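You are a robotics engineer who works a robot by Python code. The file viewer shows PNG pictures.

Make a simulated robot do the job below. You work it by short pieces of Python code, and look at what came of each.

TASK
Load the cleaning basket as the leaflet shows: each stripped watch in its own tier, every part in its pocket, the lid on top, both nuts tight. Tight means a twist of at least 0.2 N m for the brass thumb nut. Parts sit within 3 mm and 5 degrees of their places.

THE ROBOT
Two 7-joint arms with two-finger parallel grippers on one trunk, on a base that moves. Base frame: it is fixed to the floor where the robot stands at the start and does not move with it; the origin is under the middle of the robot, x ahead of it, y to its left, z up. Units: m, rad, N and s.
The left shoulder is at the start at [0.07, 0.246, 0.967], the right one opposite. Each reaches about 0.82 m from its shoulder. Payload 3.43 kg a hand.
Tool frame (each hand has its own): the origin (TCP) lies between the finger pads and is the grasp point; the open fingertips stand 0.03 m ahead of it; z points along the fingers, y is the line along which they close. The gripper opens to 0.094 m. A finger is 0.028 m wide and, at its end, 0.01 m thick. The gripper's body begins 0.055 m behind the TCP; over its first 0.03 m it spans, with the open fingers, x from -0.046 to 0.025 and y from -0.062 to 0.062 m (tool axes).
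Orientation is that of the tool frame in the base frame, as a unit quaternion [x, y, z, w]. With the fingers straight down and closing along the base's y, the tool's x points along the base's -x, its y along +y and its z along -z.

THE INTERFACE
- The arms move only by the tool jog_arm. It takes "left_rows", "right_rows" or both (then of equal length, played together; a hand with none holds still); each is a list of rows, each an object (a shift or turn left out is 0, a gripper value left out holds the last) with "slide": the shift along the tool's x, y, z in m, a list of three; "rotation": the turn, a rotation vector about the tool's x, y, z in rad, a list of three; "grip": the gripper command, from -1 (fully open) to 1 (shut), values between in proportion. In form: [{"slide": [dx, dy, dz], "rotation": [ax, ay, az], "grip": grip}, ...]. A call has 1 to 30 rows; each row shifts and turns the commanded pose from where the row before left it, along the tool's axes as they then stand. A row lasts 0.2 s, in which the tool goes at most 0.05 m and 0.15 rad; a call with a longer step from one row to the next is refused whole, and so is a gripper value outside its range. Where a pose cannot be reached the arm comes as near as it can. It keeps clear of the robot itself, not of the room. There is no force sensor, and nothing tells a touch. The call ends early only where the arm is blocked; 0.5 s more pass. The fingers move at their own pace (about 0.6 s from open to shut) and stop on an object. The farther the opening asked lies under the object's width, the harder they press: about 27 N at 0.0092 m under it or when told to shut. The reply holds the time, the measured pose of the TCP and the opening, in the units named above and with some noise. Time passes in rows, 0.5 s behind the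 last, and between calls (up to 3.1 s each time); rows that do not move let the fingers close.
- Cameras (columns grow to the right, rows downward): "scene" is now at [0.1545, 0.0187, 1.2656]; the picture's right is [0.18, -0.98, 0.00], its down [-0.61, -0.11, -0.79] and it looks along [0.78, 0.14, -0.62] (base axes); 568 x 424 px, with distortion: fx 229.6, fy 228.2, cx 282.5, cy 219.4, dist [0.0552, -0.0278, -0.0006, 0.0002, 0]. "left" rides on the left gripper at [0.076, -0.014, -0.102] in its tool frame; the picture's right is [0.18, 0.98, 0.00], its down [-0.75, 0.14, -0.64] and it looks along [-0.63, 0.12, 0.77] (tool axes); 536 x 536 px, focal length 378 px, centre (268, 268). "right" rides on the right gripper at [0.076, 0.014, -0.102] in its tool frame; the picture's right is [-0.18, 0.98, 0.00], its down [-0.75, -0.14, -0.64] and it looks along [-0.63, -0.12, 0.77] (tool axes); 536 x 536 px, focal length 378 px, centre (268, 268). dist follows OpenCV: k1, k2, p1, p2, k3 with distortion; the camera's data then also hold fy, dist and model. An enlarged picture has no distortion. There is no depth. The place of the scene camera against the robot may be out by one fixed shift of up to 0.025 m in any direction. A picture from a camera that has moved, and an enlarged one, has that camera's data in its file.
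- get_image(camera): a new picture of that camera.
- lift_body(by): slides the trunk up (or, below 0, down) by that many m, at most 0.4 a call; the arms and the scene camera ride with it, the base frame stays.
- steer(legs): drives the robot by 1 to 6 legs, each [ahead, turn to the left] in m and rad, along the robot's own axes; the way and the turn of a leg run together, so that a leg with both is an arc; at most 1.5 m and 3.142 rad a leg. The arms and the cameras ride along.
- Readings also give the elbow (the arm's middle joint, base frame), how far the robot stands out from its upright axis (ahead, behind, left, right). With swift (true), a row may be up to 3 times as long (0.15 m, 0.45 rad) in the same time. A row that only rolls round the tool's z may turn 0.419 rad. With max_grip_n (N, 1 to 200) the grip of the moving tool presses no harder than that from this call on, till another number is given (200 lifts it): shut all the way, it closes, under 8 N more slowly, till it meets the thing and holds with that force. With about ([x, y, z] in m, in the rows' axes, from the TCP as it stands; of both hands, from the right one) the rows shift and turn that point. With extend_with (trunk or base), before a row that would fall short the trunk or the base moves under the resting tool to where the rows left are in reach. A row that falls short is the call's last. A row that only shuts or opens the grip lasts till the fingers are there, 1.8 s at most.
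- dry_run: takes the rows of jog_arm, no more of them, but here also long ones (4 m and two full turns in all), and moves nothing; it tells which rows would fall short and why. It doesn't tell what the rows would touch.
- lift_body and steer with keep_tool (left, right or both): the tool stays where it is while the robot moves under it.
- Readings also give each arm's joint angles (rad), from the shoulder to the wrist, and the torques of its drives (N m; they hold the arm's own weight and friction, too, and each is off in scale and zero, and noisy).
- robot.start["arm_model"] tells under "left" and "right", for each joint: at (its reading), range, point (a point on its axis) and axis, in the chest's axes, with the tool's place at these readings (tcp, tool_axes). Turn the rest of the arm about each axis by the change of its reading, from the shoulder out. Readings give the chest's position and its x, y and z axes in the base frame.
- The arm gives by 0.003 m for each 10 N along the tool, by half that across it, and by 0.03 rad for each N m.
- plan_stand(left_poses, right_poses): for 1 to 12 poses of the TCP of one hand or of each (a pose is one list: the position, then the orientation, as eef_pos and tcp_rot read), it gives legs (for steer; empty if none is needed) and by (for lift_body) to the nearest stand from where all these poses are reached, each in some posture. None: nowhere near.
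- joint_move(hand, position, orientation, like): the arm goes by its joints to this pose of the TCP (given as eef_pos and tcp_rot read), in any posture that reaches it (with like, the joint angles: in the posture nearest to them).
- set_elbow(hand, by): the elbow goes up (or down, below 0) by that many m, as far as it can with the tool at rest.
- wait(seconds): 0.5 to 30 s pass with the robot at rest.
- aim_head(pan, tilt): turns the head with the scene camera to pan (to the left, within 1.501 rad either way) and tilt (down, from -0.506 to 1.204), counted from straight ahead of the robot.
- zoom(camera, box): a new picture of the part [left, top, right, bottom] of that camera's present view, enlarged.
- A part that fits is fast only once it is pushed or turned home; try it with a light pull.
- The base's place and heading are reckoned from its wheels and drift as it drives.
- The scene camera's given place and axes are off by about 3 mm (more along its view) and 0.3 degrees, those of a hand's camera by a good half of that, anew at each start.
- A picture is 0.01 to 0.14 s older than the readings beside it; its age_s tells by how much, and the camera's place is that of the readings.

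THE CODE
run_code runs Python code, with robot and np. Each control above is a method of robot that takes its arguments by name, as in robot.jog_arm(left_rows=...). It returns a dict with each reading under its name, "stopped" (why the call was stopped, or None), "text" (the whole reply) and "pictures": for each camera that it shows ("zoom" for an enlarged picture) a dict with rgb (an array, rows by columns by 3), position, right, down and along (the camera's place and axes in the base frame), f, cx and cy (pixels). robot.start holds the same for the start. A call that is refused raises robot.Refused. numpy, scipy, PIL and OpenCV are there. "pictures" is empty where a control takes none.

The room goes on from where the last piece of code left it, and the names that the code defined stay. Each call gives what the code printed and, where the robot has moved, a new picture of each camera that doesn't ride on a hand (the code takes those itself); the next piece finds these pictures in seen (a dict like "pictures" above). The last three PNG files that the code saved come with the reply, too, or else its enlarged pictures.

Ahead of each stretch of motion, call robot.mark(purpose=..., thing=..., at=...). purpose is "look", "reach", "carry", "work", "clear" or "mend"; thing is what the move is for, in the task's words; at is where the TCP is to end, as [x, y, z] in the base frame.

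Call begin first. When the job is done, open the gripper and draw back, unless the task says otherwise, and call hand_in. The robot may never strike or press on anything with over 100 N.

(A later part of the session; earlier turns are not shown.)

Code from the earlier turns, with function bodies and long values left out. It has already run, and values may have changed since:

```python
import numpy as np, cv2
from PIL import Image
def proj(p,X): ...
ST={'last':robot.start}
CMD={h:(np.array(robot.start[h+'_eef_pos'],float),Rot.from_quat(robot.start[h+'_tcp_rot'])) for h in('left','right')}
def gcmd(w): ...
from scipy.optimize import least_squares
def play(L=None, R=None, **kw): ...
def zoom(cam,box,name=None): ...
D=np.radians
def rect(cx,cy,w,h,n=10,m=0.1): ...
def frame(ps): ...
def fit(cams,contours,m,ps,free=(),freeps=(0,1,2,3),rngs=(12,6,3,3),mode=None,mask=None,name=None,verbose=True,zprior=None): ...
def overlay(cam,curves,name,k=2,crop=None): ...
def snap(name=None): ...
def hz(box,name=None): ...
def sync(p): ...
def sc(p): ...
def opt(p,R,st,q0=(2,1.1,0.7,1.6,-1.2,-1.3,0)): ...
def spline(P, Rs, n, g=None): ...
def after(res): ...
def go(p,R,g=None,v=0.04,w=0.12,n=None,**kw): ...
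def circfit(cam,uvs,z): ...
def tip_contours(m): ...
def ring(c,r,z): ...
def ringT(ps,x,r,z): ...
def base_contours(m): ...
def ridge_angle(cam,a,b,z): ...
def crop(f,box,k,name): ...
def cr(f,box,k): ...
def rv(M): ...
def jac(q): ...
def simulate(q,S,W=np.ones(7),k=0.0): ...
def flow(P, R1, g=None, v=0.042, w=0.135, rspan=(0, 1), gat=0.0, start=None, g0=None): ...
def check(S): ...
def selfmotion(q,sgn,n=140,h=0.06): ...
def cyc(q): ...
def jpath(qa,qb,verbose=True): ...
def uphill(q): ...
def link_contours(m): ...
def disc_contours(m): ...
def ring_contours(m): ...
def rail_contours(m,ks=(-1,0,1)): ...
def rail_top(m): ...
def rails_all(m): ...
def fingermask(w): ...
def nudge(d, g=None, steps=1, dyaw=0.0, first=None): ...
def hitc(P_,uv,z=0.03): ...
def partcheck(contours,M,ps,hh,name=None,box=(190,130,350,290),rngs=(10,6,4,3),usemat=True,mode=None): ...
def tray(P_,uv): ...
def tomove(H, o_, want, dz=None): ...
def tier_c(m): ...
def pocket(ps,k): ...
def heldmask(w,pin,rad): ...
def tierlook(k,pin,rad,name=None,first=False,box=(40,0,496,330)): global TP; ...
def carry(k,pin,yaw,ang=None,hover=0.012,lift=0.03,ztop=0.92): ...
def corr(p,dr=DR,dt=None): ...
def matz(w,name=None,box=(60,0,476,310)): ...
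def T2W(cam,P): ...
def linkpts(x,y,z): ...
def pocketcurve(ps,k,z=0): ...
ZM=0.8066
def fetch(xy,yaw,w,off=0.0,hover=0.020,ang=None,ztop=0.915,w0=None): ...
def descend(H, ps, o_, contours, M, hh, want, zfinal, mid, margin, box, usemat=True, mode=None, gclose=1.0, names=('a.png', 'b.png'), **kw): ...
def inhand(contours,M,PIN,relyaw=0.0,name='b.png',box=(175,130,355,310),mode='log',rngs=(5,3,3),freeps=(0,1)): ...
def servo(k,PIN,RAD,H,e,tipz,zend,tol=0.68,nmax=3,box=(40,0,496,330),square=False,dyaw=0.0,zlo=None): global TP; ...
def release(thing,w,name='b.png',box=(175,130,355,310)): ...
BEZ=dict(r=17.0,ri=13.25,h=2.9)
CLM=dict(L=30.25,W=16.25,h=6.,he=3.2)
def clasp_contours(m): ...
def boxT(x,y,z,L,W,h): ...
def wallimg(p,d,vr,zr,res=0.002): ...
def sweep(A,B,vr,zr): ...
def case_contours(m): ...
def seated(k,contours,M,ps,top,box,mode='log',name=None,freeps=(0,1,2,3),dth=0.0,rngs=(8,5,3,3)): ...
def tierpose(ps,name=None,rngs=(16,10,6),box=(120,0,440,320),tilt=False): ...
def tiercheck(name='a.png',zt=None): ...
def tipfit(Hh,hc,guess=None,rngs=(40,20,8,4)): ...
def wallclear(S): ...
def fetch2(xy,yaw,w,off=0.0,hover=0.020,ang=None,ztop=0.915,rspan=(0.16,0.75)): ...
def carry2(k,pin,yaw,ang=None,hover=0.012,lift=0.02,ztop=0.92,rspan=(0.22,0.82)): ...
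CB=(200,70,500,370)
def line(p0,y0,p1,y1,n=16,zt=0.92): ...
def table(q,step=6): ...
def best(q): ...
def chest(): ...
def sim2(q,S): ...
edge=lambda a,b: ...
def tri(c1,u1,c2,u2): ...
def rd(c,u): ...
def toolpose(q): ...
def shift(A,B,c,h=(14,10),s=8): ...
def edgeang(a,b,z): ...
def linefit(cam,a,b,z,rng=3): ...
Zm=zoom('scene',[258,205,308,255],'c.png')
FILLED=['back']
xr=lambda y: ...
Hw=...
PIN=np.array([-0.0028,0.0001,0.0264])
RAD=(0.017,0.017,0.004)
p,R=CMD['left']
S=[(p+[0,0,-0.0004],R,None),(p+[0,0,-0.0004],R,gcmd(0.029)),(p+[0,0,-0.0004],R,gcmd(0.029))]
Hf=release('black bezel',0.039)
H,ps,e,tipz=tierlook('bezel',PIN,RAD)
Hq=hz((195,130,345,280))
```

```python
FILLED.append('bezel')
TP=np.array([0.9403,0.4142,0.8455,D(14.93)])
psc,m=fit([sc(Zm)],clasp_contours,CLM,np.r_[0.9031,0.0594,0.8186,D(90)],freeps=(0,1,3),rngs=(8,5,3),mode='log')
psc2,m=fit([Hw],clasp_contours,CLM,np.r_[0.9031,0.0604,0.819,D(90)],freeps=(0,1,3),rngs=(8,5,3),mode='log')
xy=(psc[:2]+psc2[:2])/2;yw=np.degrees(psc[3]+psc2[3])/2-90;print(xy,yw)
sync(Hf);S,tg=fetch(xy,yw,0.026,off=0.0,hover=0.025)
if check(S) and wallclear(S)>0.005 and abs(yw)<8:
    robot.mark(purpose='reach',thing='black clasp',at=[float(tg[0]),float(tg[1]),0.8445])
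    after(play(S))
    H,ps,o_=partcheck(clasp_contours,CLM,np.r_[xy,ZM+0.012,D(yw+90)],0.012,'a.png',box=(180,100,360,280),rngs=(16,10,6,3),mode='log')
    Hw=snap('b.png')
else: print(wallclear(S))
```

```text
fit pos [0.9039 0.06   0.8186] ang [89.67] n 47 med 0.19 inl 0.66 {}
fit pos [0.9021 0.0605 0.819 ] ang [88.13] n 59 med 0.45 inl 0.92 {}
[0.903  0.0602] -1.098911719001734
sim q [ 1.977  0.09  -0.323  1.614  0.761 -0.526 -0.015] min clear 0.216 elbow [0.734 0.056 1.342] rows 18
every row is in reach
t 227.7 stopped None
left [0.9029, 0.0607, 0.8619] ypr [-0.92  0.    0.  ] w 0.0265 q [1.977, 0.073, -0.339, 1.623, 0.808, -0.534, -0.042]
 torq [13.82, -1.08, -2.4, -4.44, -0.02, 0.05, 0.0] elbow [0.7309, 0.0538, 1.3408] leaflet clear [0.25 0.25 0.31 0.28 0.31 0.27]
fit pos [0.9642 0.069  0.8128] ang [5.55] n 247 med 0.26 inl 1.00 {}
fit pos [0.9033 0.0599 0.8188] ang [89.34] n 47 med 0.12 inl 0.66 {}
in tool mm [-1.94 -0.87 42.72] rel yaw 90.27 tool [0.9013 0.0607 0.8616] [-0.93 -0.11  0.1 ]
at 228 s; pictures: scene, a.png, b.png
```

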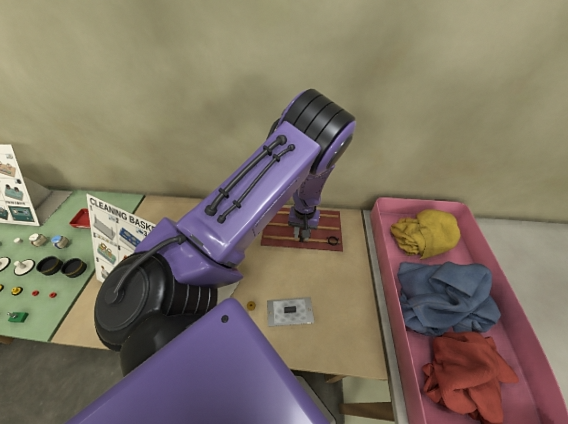

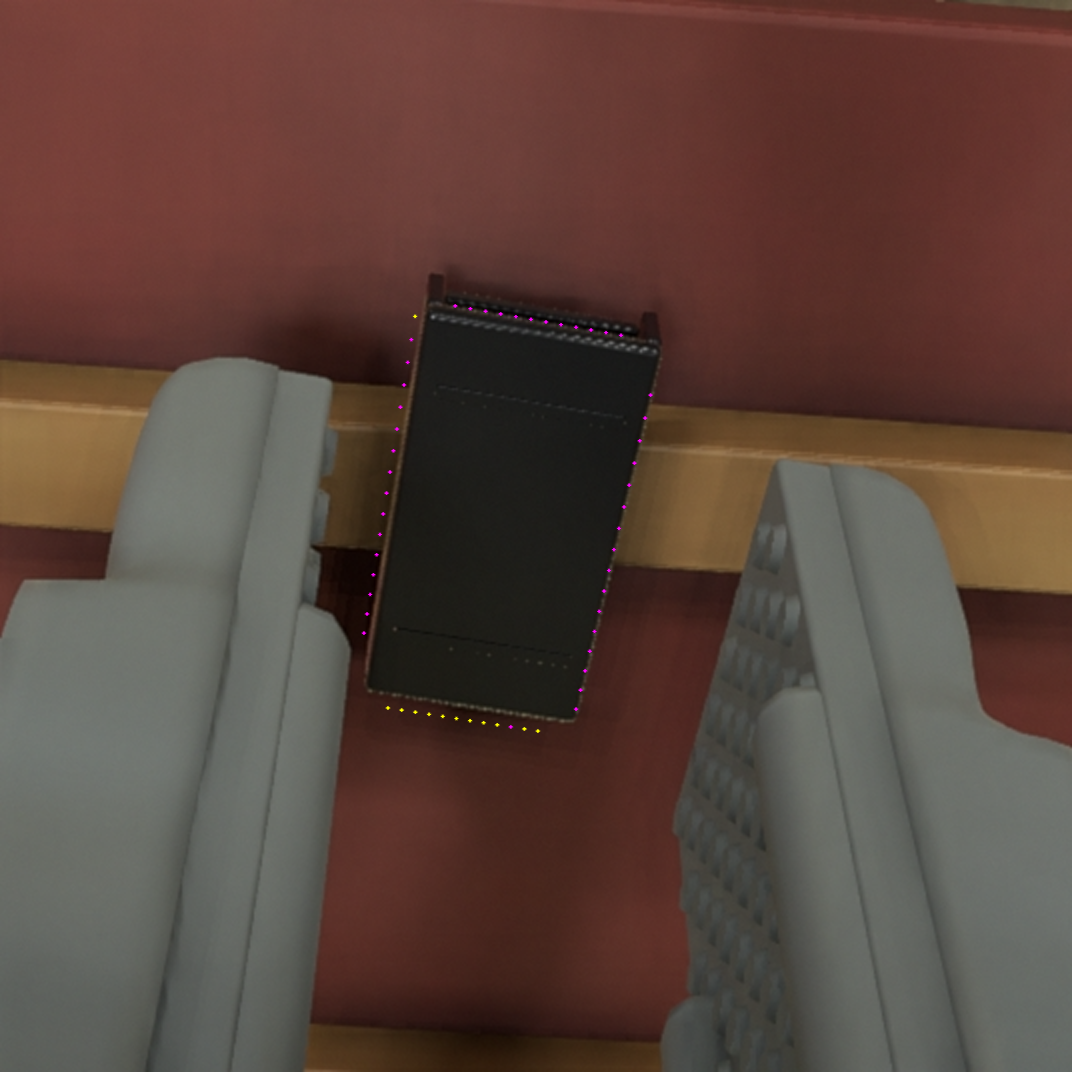

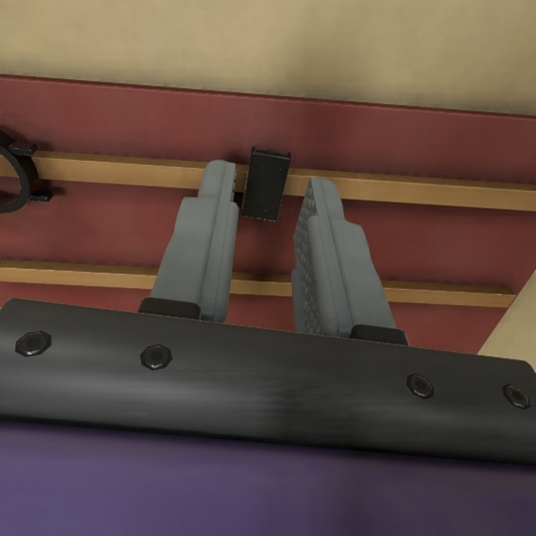

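```python
H,ps,o_=partcheck(clasp_contours,CLM,ps+np.r_[-0.0013,0.0003,0,0],0.012,None,box=(180,100,360,280),rngs=(3,3,2),mode='log')
H,ps,o_,ok=descend(H,ps,o_,clasp_contours,CLM,0.012,(0.0003,0),0.0258,None,0.002,(175,130,355,310),mode='log');print(ok,ST['last']['left_width'])
Hf=hz((175,130,355,310));overlay(Hf,[T2W(Hf,boxT(o_[0]*1000,0,o_[2]*1000,30.1,16.1,6))],'b.png')
```

```text
fit pos [0.9642 0.069  0.8128] ang [5.56] n 247 med 0.27 inl 0.98 {}
fit pos [0.9019 0.0603 0.8188] ang [89.27] n 41 med 0.23 inl 0.83 {}
in tool mm [-0.46 -0.5  42.72] rel yaw 90.20 tool [0.9013 0.0607 0.8616] [-0.93 -0.11  0.1 ]
t 228.9 stopped None
left [0.9015, 0.061, 0.844] ypr [-0.92  0.    0.  ] w 0.0265 q [1.929, 0.087, -0.323, 1.585, 0.805, -0.515, -0.045]
 torq [13.4, -0.92, -2.62, -4.94, 0.04, 0.0, -0.02]
fit pos [0.9634 0.069  0.8129] ang [5.54] n 174 med 0.24 inl 0.99 {}
fit pos [0.9014 0.0614 0.8189] ang [92.54] n 37 med 0.69 inl 0.62 {}
in tool mm [-0.33  2.42 26.38] rel yaw 93.45 tool [0.901  0.059  0.8453] [-0.91 -0.1   0.04]
t 229.4 stopped None
left [0.9016, 0.0608, 0.8438] ypr [-0.92  0.    0.  ] w 0.0152 q [1.929, 0.087, -0.323, 1.583, 0.805, -0.515, -0.045]
fit pos [0.9634 0.069  0.8129] ang [5.55] n 186 med 0.28 inl 0.96 {}
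fit pos [0.9013 0.0587 0.8189] ang [89.78] n 22 med 0.34 inl 0.95 {}
in tool mm [-0.22 -0.19 26.23] rel yaw 90.69 tool [0.9011 0.0589 0.8452] [-0.91 -0.1   0.03]
True 0.0152
at 229 s; pictures: scene, a.png, b.png
```

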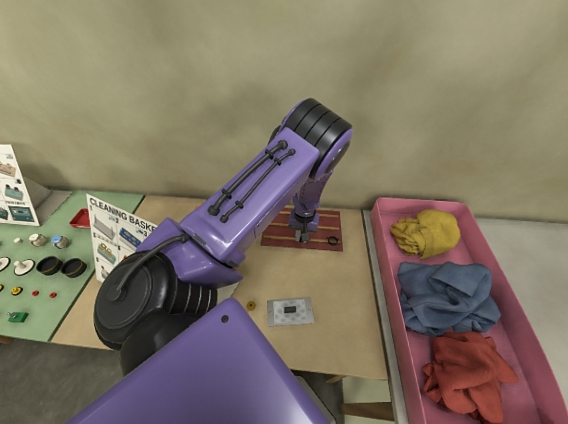

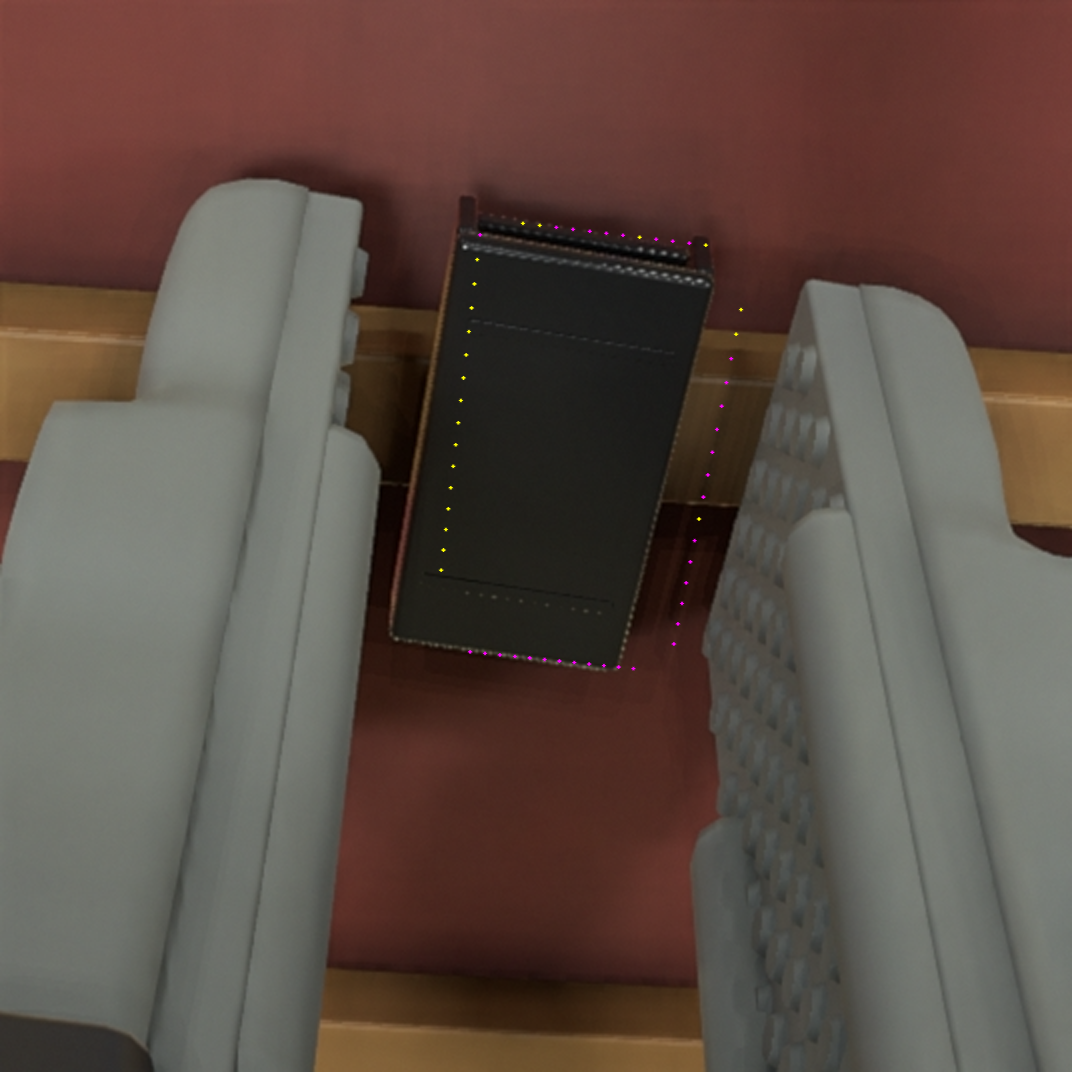

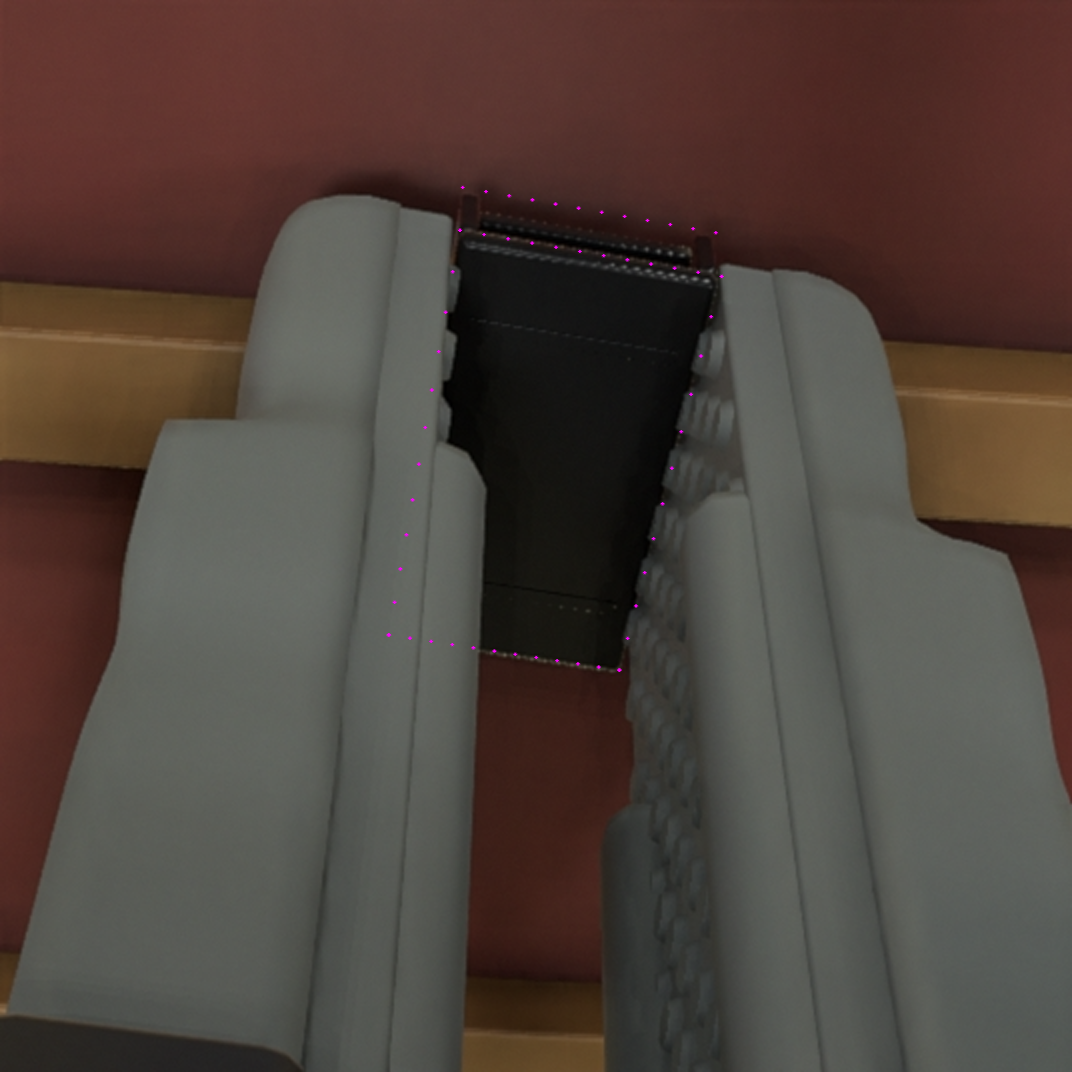

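```python
PIN=np.array([-0.0005,0.0,0.0262]);RAD=(0.015,0.008,0.006)
sync(H);S,tg=carry('clasp',PIN,-75.1,hover=0.013);print(tg,wallclear(S))
if check(S) and wallclear(S)>0.006:
    robot.mark(purpose='carry',thing='black clasp',at=[float(tg[0]),float(tg[1]),0.878])
    after(play(S))
    H,ps,e,tipz=tierlook('clasp',PIN,RAD,'a.png',box=CB);TP=ps
    Hf=hz((175,130,355,310));overlay(Hf,[T2W(Hf,boxT(*PIN*1000,30.1,16.1,6))],'b.png')
```

```text
[0.9104 0.4409 0.8885] 0.0638
sim q [ 2.504  1.039 -0.805  1.419  0.077 -0.666 -1.611] min clear 0.171 elbow [0.728 0.345 1.343] rows 15
every row is in reach
t 233.0 stopped None
left [0.9128, 0.4431, 0.8898] ypr [-75.3   -0.05  -0.25] w 0.0152 q [2.492, 1.052, -0.789, 1.396, 0.065, -0.684, -1.597]
 torq [5.17, -14.27, 0.49, -6.93, 0.04, 0.09, -0.04] elbow [0.7295, 0.3468, 1.3387] leaflet clear [0.24 0.23 0.22 0.18 0.2  0.18]
fit pos [0.9412 0.4139 0.8466] ang [15.53] n 77 med 0.37 inl 0.77 {}
pocket-part xy mm [-1.38 -1.14] tips over tier 12.70 tier-tool yaw 90.68 tilt [-0.06 -0.31]
at 233 s; pictures: scene, a.png, b.png
```

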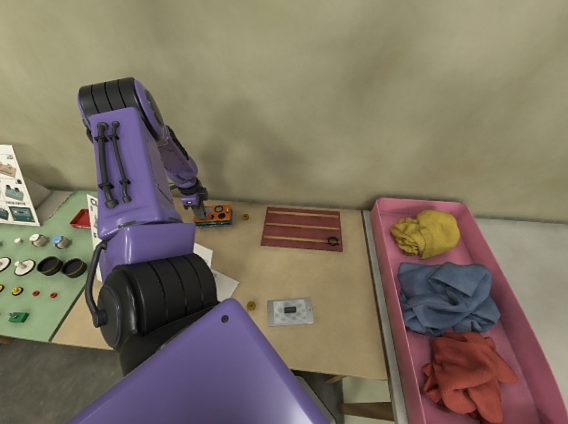

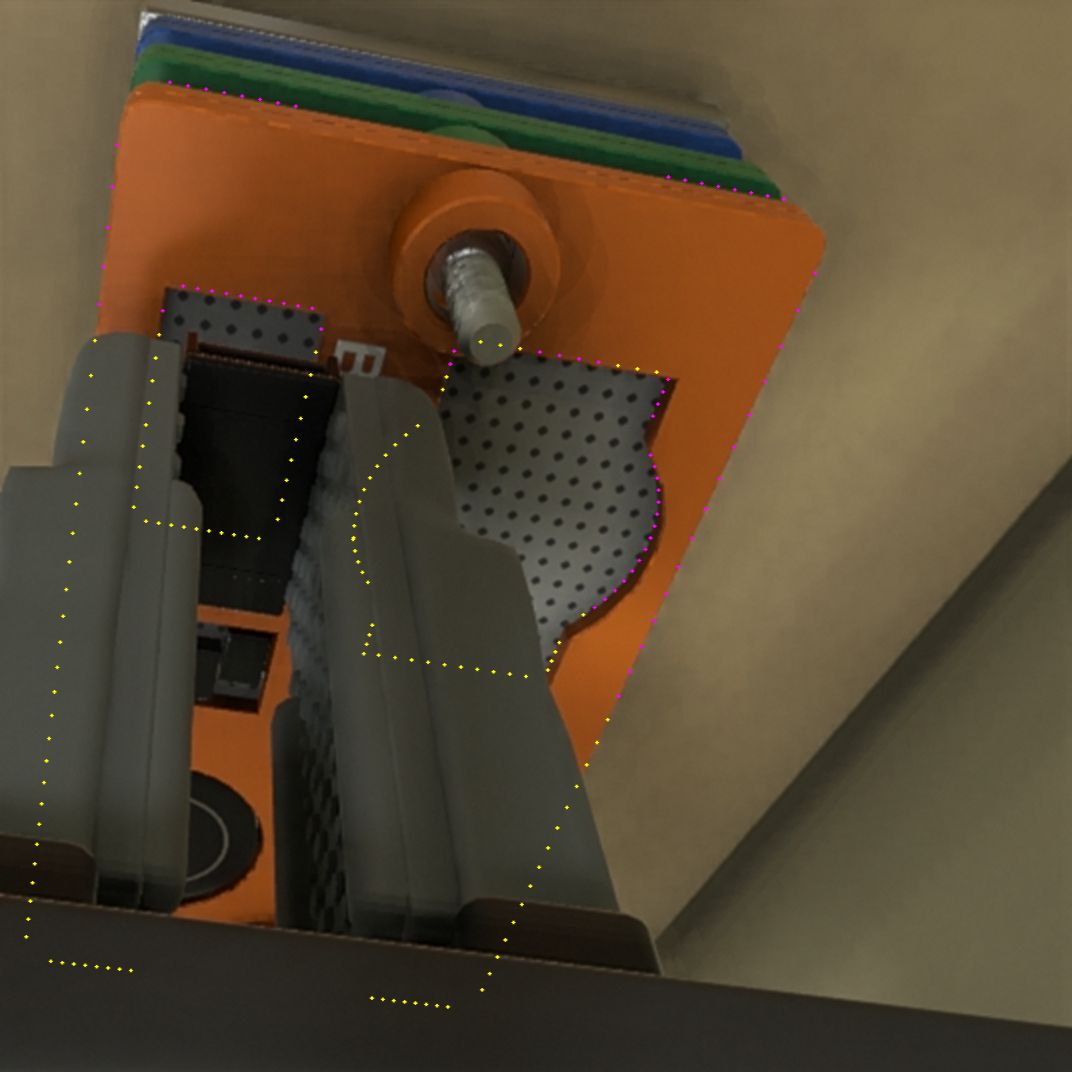

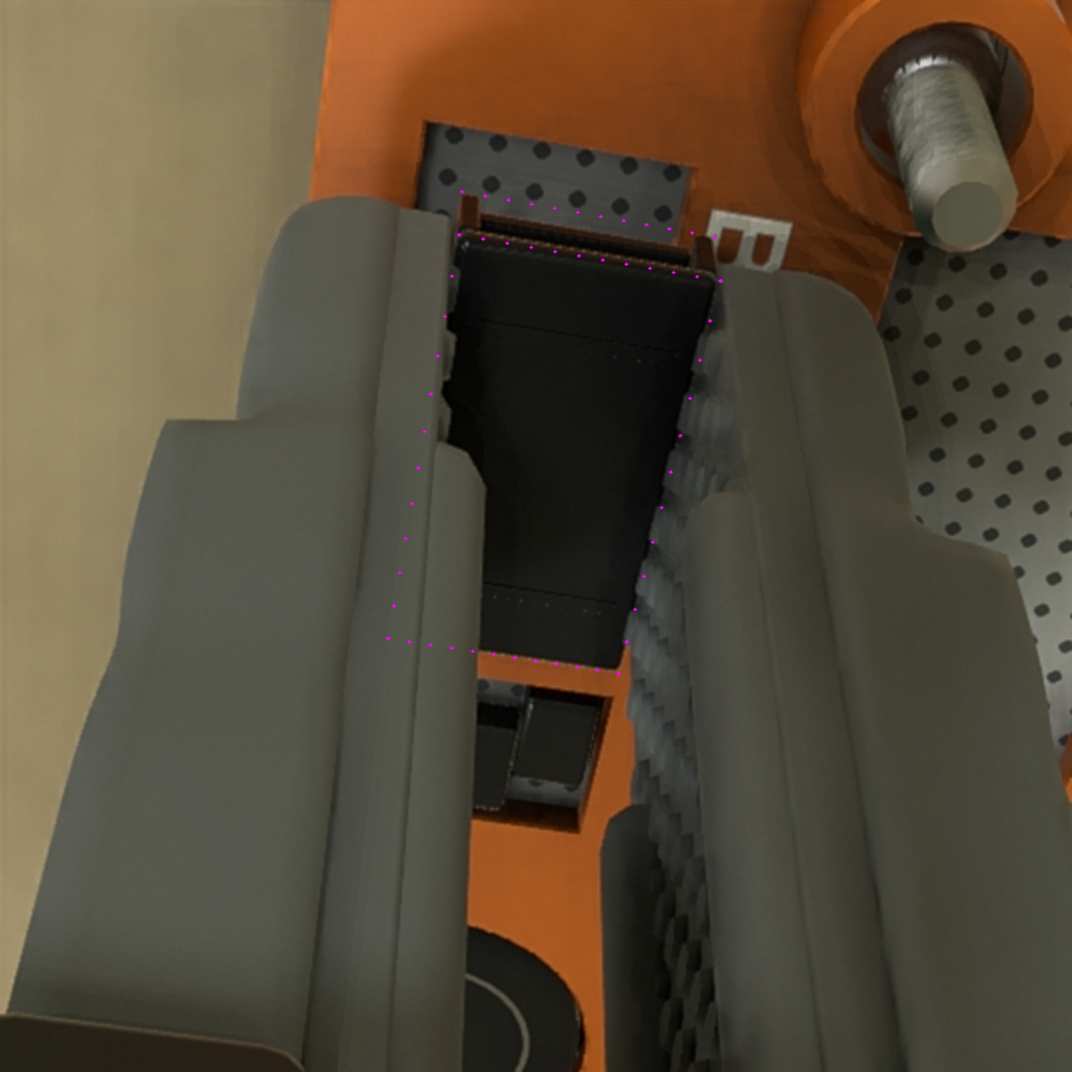

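```python
PIN=np.array([-0.0004,0.0,0.0262])
H,ps,e,tipz=tierlook('clasp',PIN,RAD,box=CB)
H,ps,e,tipz,ok=servo('clasp',PIN,RAD,H,e,tipz,0.0029,square=True,tol=0.55,box=CB,dyaw=D(0.5));print(ok)
Hf=hz((175,130,355,310));overlay(Hf,[pocketcurve(ps,'clasp')],'a.png')
if ok:
    Hf=release('black clasp',0.021);Image.fromarray((255*(Hf['rgb']/255.)**0.6).astype(np.uint8)).resize((1072,1072),Image.BICUBIC).save('b.png')
```

```text
fit pos [0.9415 0.4135 0.8464] ang [15.74] n 72 med 0.32 inl 0.81 {}
pocket-part xy mm [-1.13 -1.73] tips over tier 12.89 tier-tool yaw 90.89 tilt [-0.06 -0.31]
t 233.9 stopped None
left [0.9121, 0.4406, 0.8779] ypr [-74.73   0.04  -0.32] w 0.0152 q [2.457, 1.068, -0.756, 1.389, 0.052, -0.665, -1.585]
 torq [4.94, -13.71, 1.14, -7.36, -0.02, 0.03, -0.03]
fit pos [0.9391 0.4157 0.8469] ang [15.42] n 80 med 0.38 inl 0.75 {}
pocket-part xy mm [-0.89  1.93] tips over tier 1.67 tier-tool yaw 90.12 tilt [ 0.1  -0.22]
t 234.4 stopped None
left [0.911, 0.4417, 0.8791] ypr [-74.73   0.04  -0.32] w 0.0152 q [2.463, 1.07, -0.761, 1.386, 0.054, -0.668, -1.588]
 torq [5.61, -14.23, 0.24, -7.29, 0.08, -0.11, 0.0]
fit pos [0.9395 0.4142 0.8477] ang [15.49] n 75 med 0.43 inl 0.83 {}
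pocket-part xy mm [-1.33  0.15] tips over tier 1.22 tier-tool yaw 90.18 tilt [-0.11 -0.33]
t 234.9 stopped None
left [0.9098, 0.4434, 0.8798] ypr [-74.73   0.04  -0.32] w 0.0152 q [2.466, 1.068, -0.766, 1.391, 0.056, -0.665, -1.59]
 torq [5.74, -14.89, 0.32, -6.71, 0.08, 0.07, -0.02]
fit pos [0.9389 0.4156 0.8481] ang [15.43] n 64 med 0.30 inl 0.86 {}
pocket-part xy mm [ 0.01 -0.16] tips over tier 2.87 tier-tool yaw 90.14 tilt [ 0.01 -0.3 ]
in tool [-0.16  0.    6.67]
True
t 235.4 stopped None
left [0.9099, 0.4421, 0.8813] ypr [-74.73   0.04  -0.32] w 0.0209 q [2.47, 1.066, -0.77, 1.393, 0.056, -0.667, -1.59]
at 235 s; pictures: scene, a.png, b.png
```

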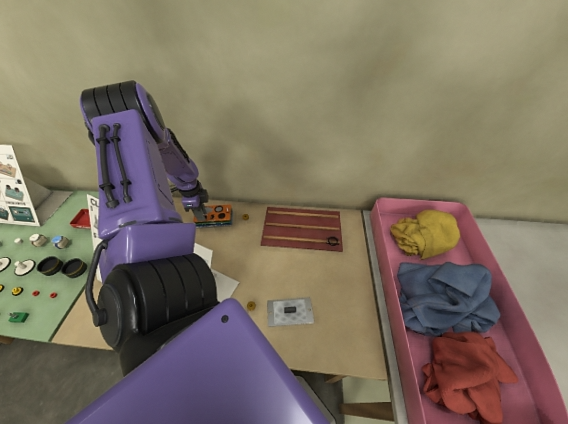

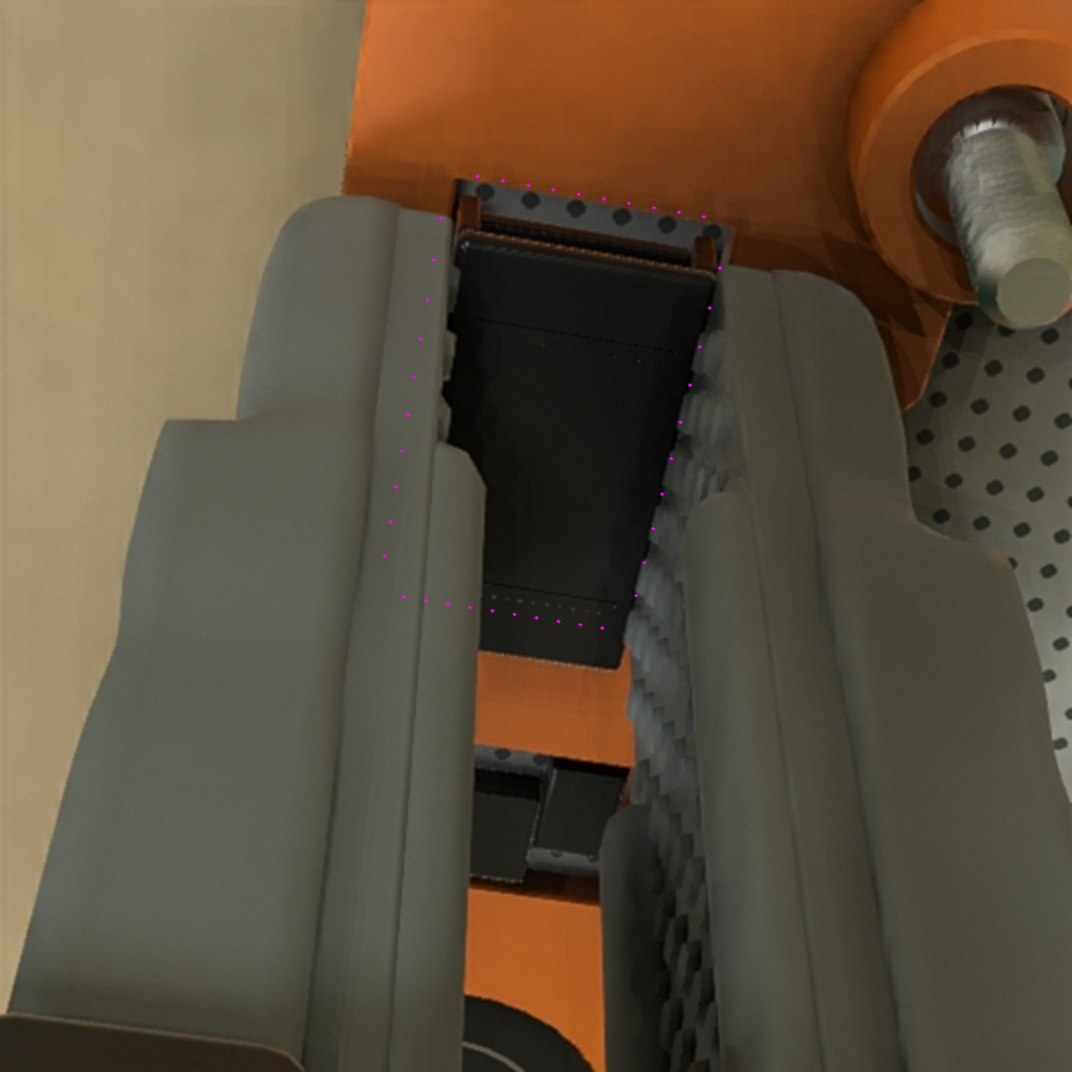

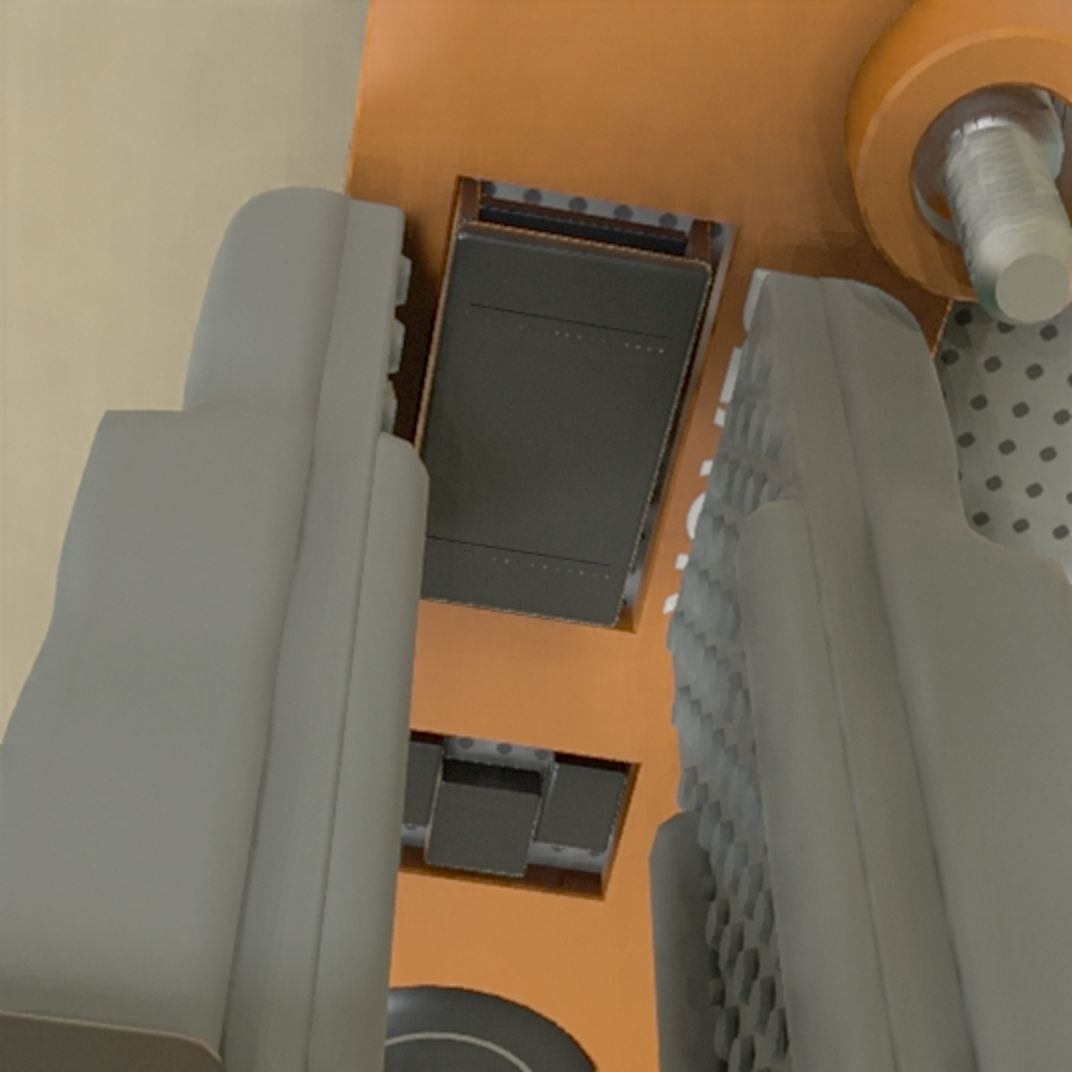

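```python
H,ps,e,tipz=tierlook('clasp',PIN,RAD,box=CB)
Hq=hz((220,140,330,250));Image.fromarray((255*(Hq['rgb']/255.)**0.55).astype(np.uint8)).resize((1072,1072),Image.BICUBIC).save('a.png')
pk=pocket(ps,'clasp');o,Ro=frame(ps)
def boxW(c,Rb,L=30.1,W=16.1,h=6.): 
    P=np.vstack([np.c_[rect(0,0,L,W,12,0)[0],np.zeros(48)],np.c_[np.full(12,-L/2),np.linspace(-W/2,W/2,12),np.full(12,-h)]])/1000;return c+P@Rb.T
overlay(Hq,[boxW(pk+[0,0,0.0037],Ro),pocketcurve(ps,'clasp')],'b.png')
Zs=zoom('scene',[188,200,222,230],'c.png')
```

```text
fit pos [0.9392 0.4156 0.849 ] ang [15.47] n 65 med 0.22 inl 0.85 {}
pocket-part xy mm [-0.95 -0.07] tips over tier 1.94 tier-tool yaw 90.11 tilt [ 0.14 -0.31]
at 235 s; pictures: a.png, b.png, c.png
```

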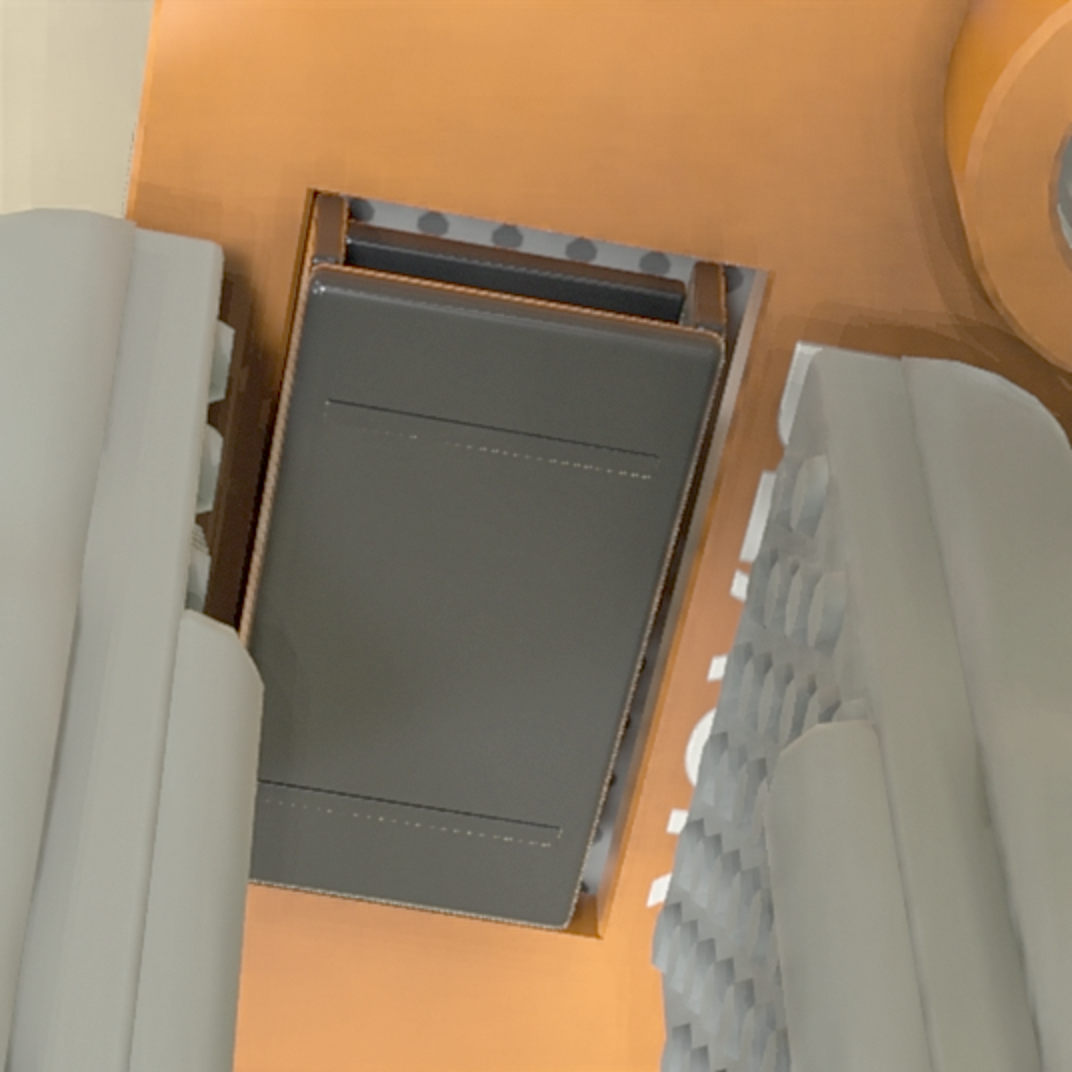

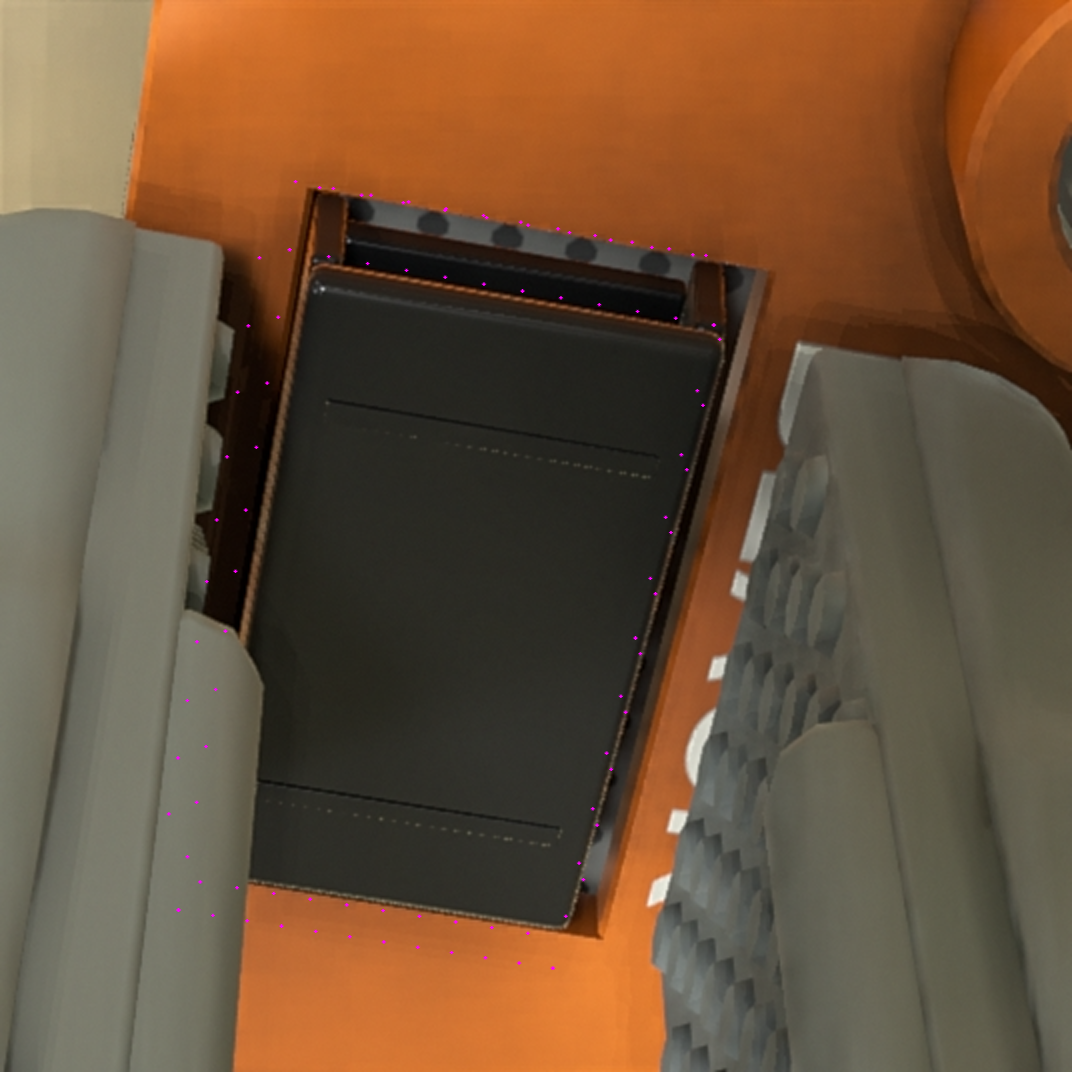

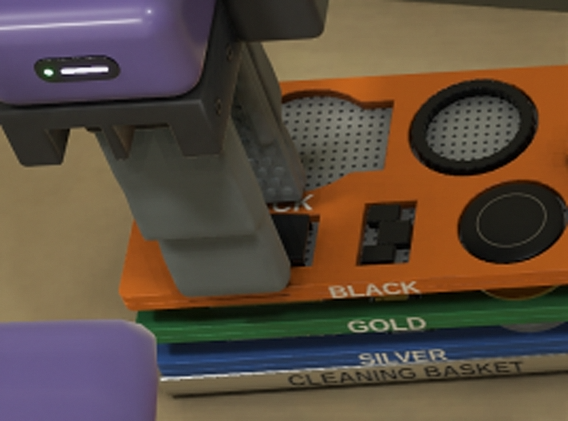

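```python
t,R=Hq['tool']
obs=np.array([(308,187),(768,270),(603,938)])/2-0.25
def resid(x):
    c=np.array(x[:3])/1000;a=D(x[3]);Rz=np.array([[np.cos(a),-np.sin(a),0],[np.sin(a),np.cos(a),0],[0,0,1]])
    P=c+np.array([[.016,-.009,0],[.016,.009,0],[-.016,.009,0]])@Rz.T;return (proj(Hq,t+R.apply(P))-obs).ravel()
s=least_squares(resid,[0,0,32.5,0]);print(s.x.round(2),s.fun.round(2))
robot.mark(purpose='mend',thing='black clasp',at=[float(x) for x in t+R.apply([-0.001,0.0003,0])])
sync(H);p,R=CMD['left']
after(play([(p,R,gcmd(0.011)),(p,R,gcmd(0.011))]))
Hq=hz((220,140,330,250));Image.fromarray((255*(Hq['rgb']/255.)**0.55).astype(np.uint8)).resize((1072,1072),Image.BICUBIC).save('a.png')
```

```text
[-0.82  0.64 33.13 -0.52] [-0.18  1.12  0.79 -0.99 -0.69 -0.17]
t 236.2 stopped None
left [0.91, 0.4421, 0.8814] ypr [-74.73   0.04  -0.32] w 0.0155 q [2.47, 1.066, -0.77, 1.391, 0.056, -0.668, -1.59]
 torq [5.57, -13.66, 0.38, -6.73, 0.02, 0.0, 0.01] elbow [0.7304, 0.3466, 1.3383] leaflet clear [0.23 0.23 0.22 0.18 0.2  0.18]
at 236 s; pictures: scene, a.png
```

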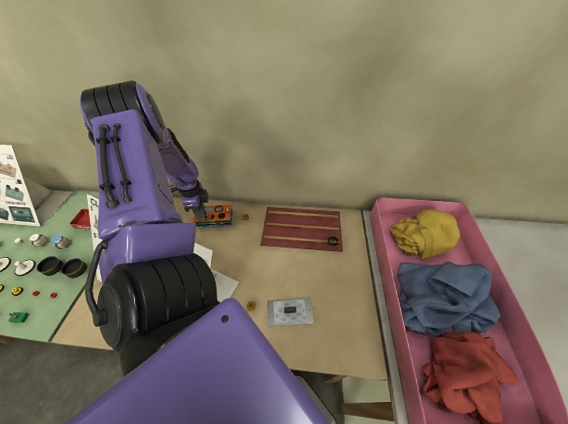

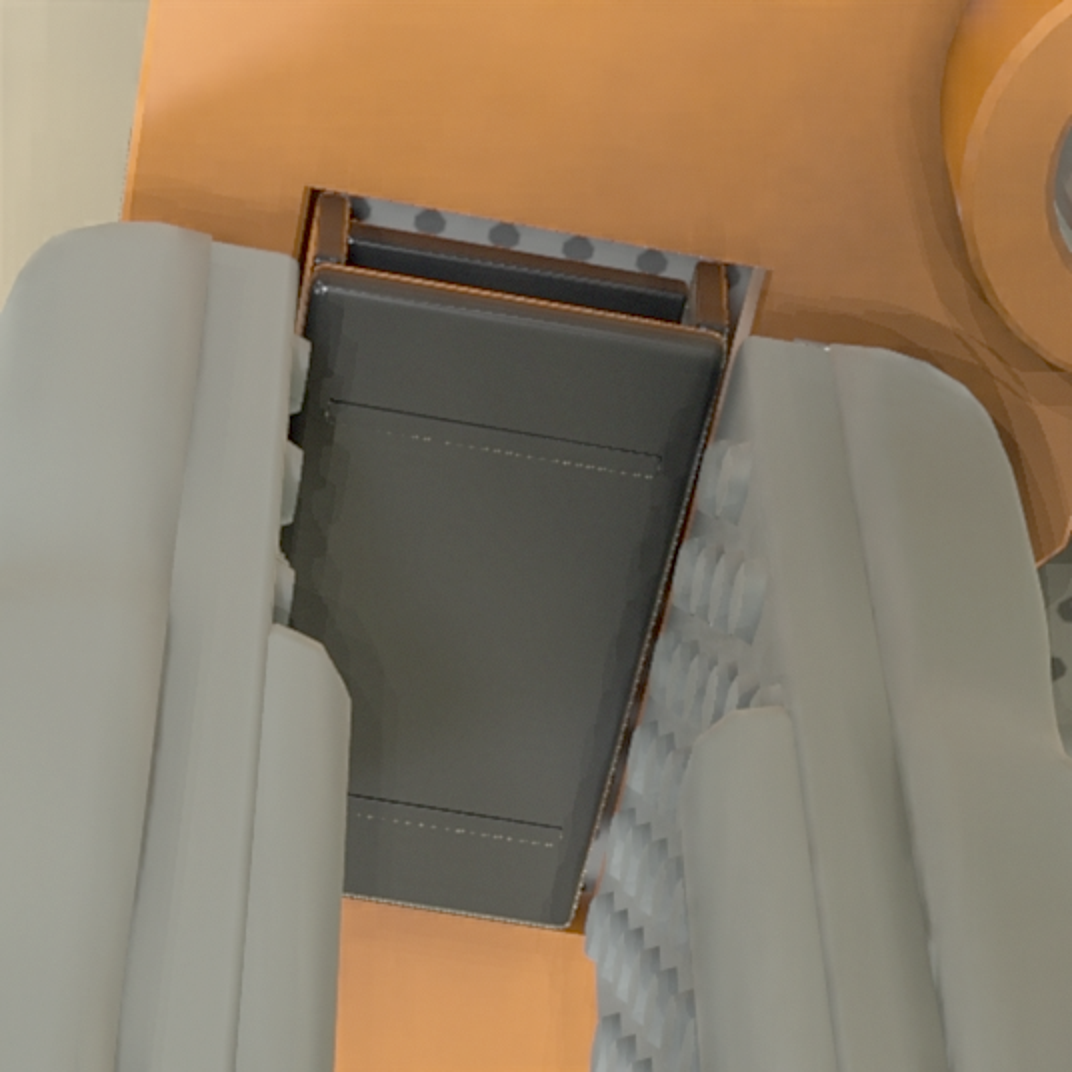

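```python
p,R=CMD['left'];nudge(R.apply([-0.0011,0.0004,0])*[1,1,0]+[0,0,0.0001],steps=1)
Hq=hz((220,140,330,250));Image.fromarray((255*(Hq['rgb']/255.)**0.55).astype(np.uint8)).resize((1072,1072),Image.BICUBIC).save('a.png')
```

```text
t 236.8 stopped None
left [0.9116, 0.4418, 0.8803] ypr [-74.73   0.04  -0.32] w 0.0155 q [2.468, 1.065, -0.766, 1.393, 0.056, -0.667, -1.588]
 torq [4.79, -14.72, 1.04, -6.73, 0.01, 0.03, 0.03]
at 237 s; pictures: scene, a.png
```

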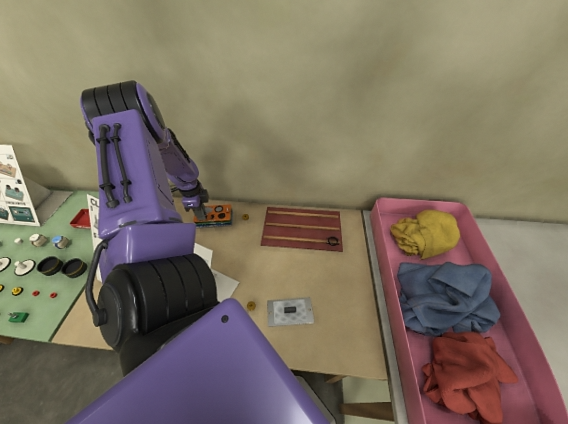

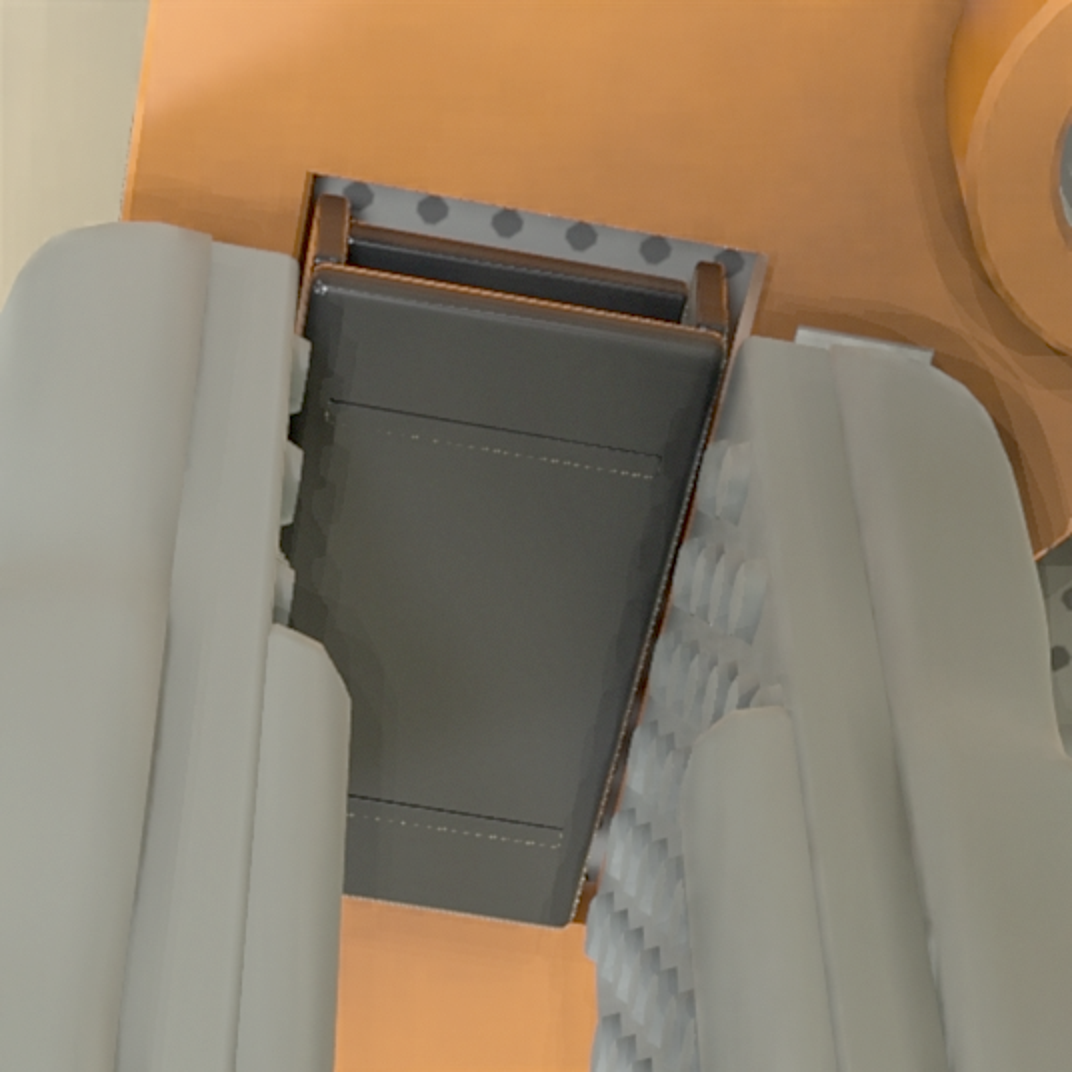

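```python
Hf=release('black clasp',0.021)
Hq=hz((220,140,330,250));Image.fromarray((255*(Hq['rgb']/255.)**0.55).astype(np.uint8)).resize((1072,1072),Image.BICUBIC).save('b.png')
Zm=zoom('scene',[312,222,352,258],'c.png')
```

```text
t 237.3 stopped None
left [0.9119, 0.4416, 0.8801] ypr [-74.73   0.04  -0.32] w 0.0206 q [2.466, 1.065, -0.764, 1.391, 0.056, -0.667, -1.588]
at 237 s; pictures: scene, b.png, c.png
```

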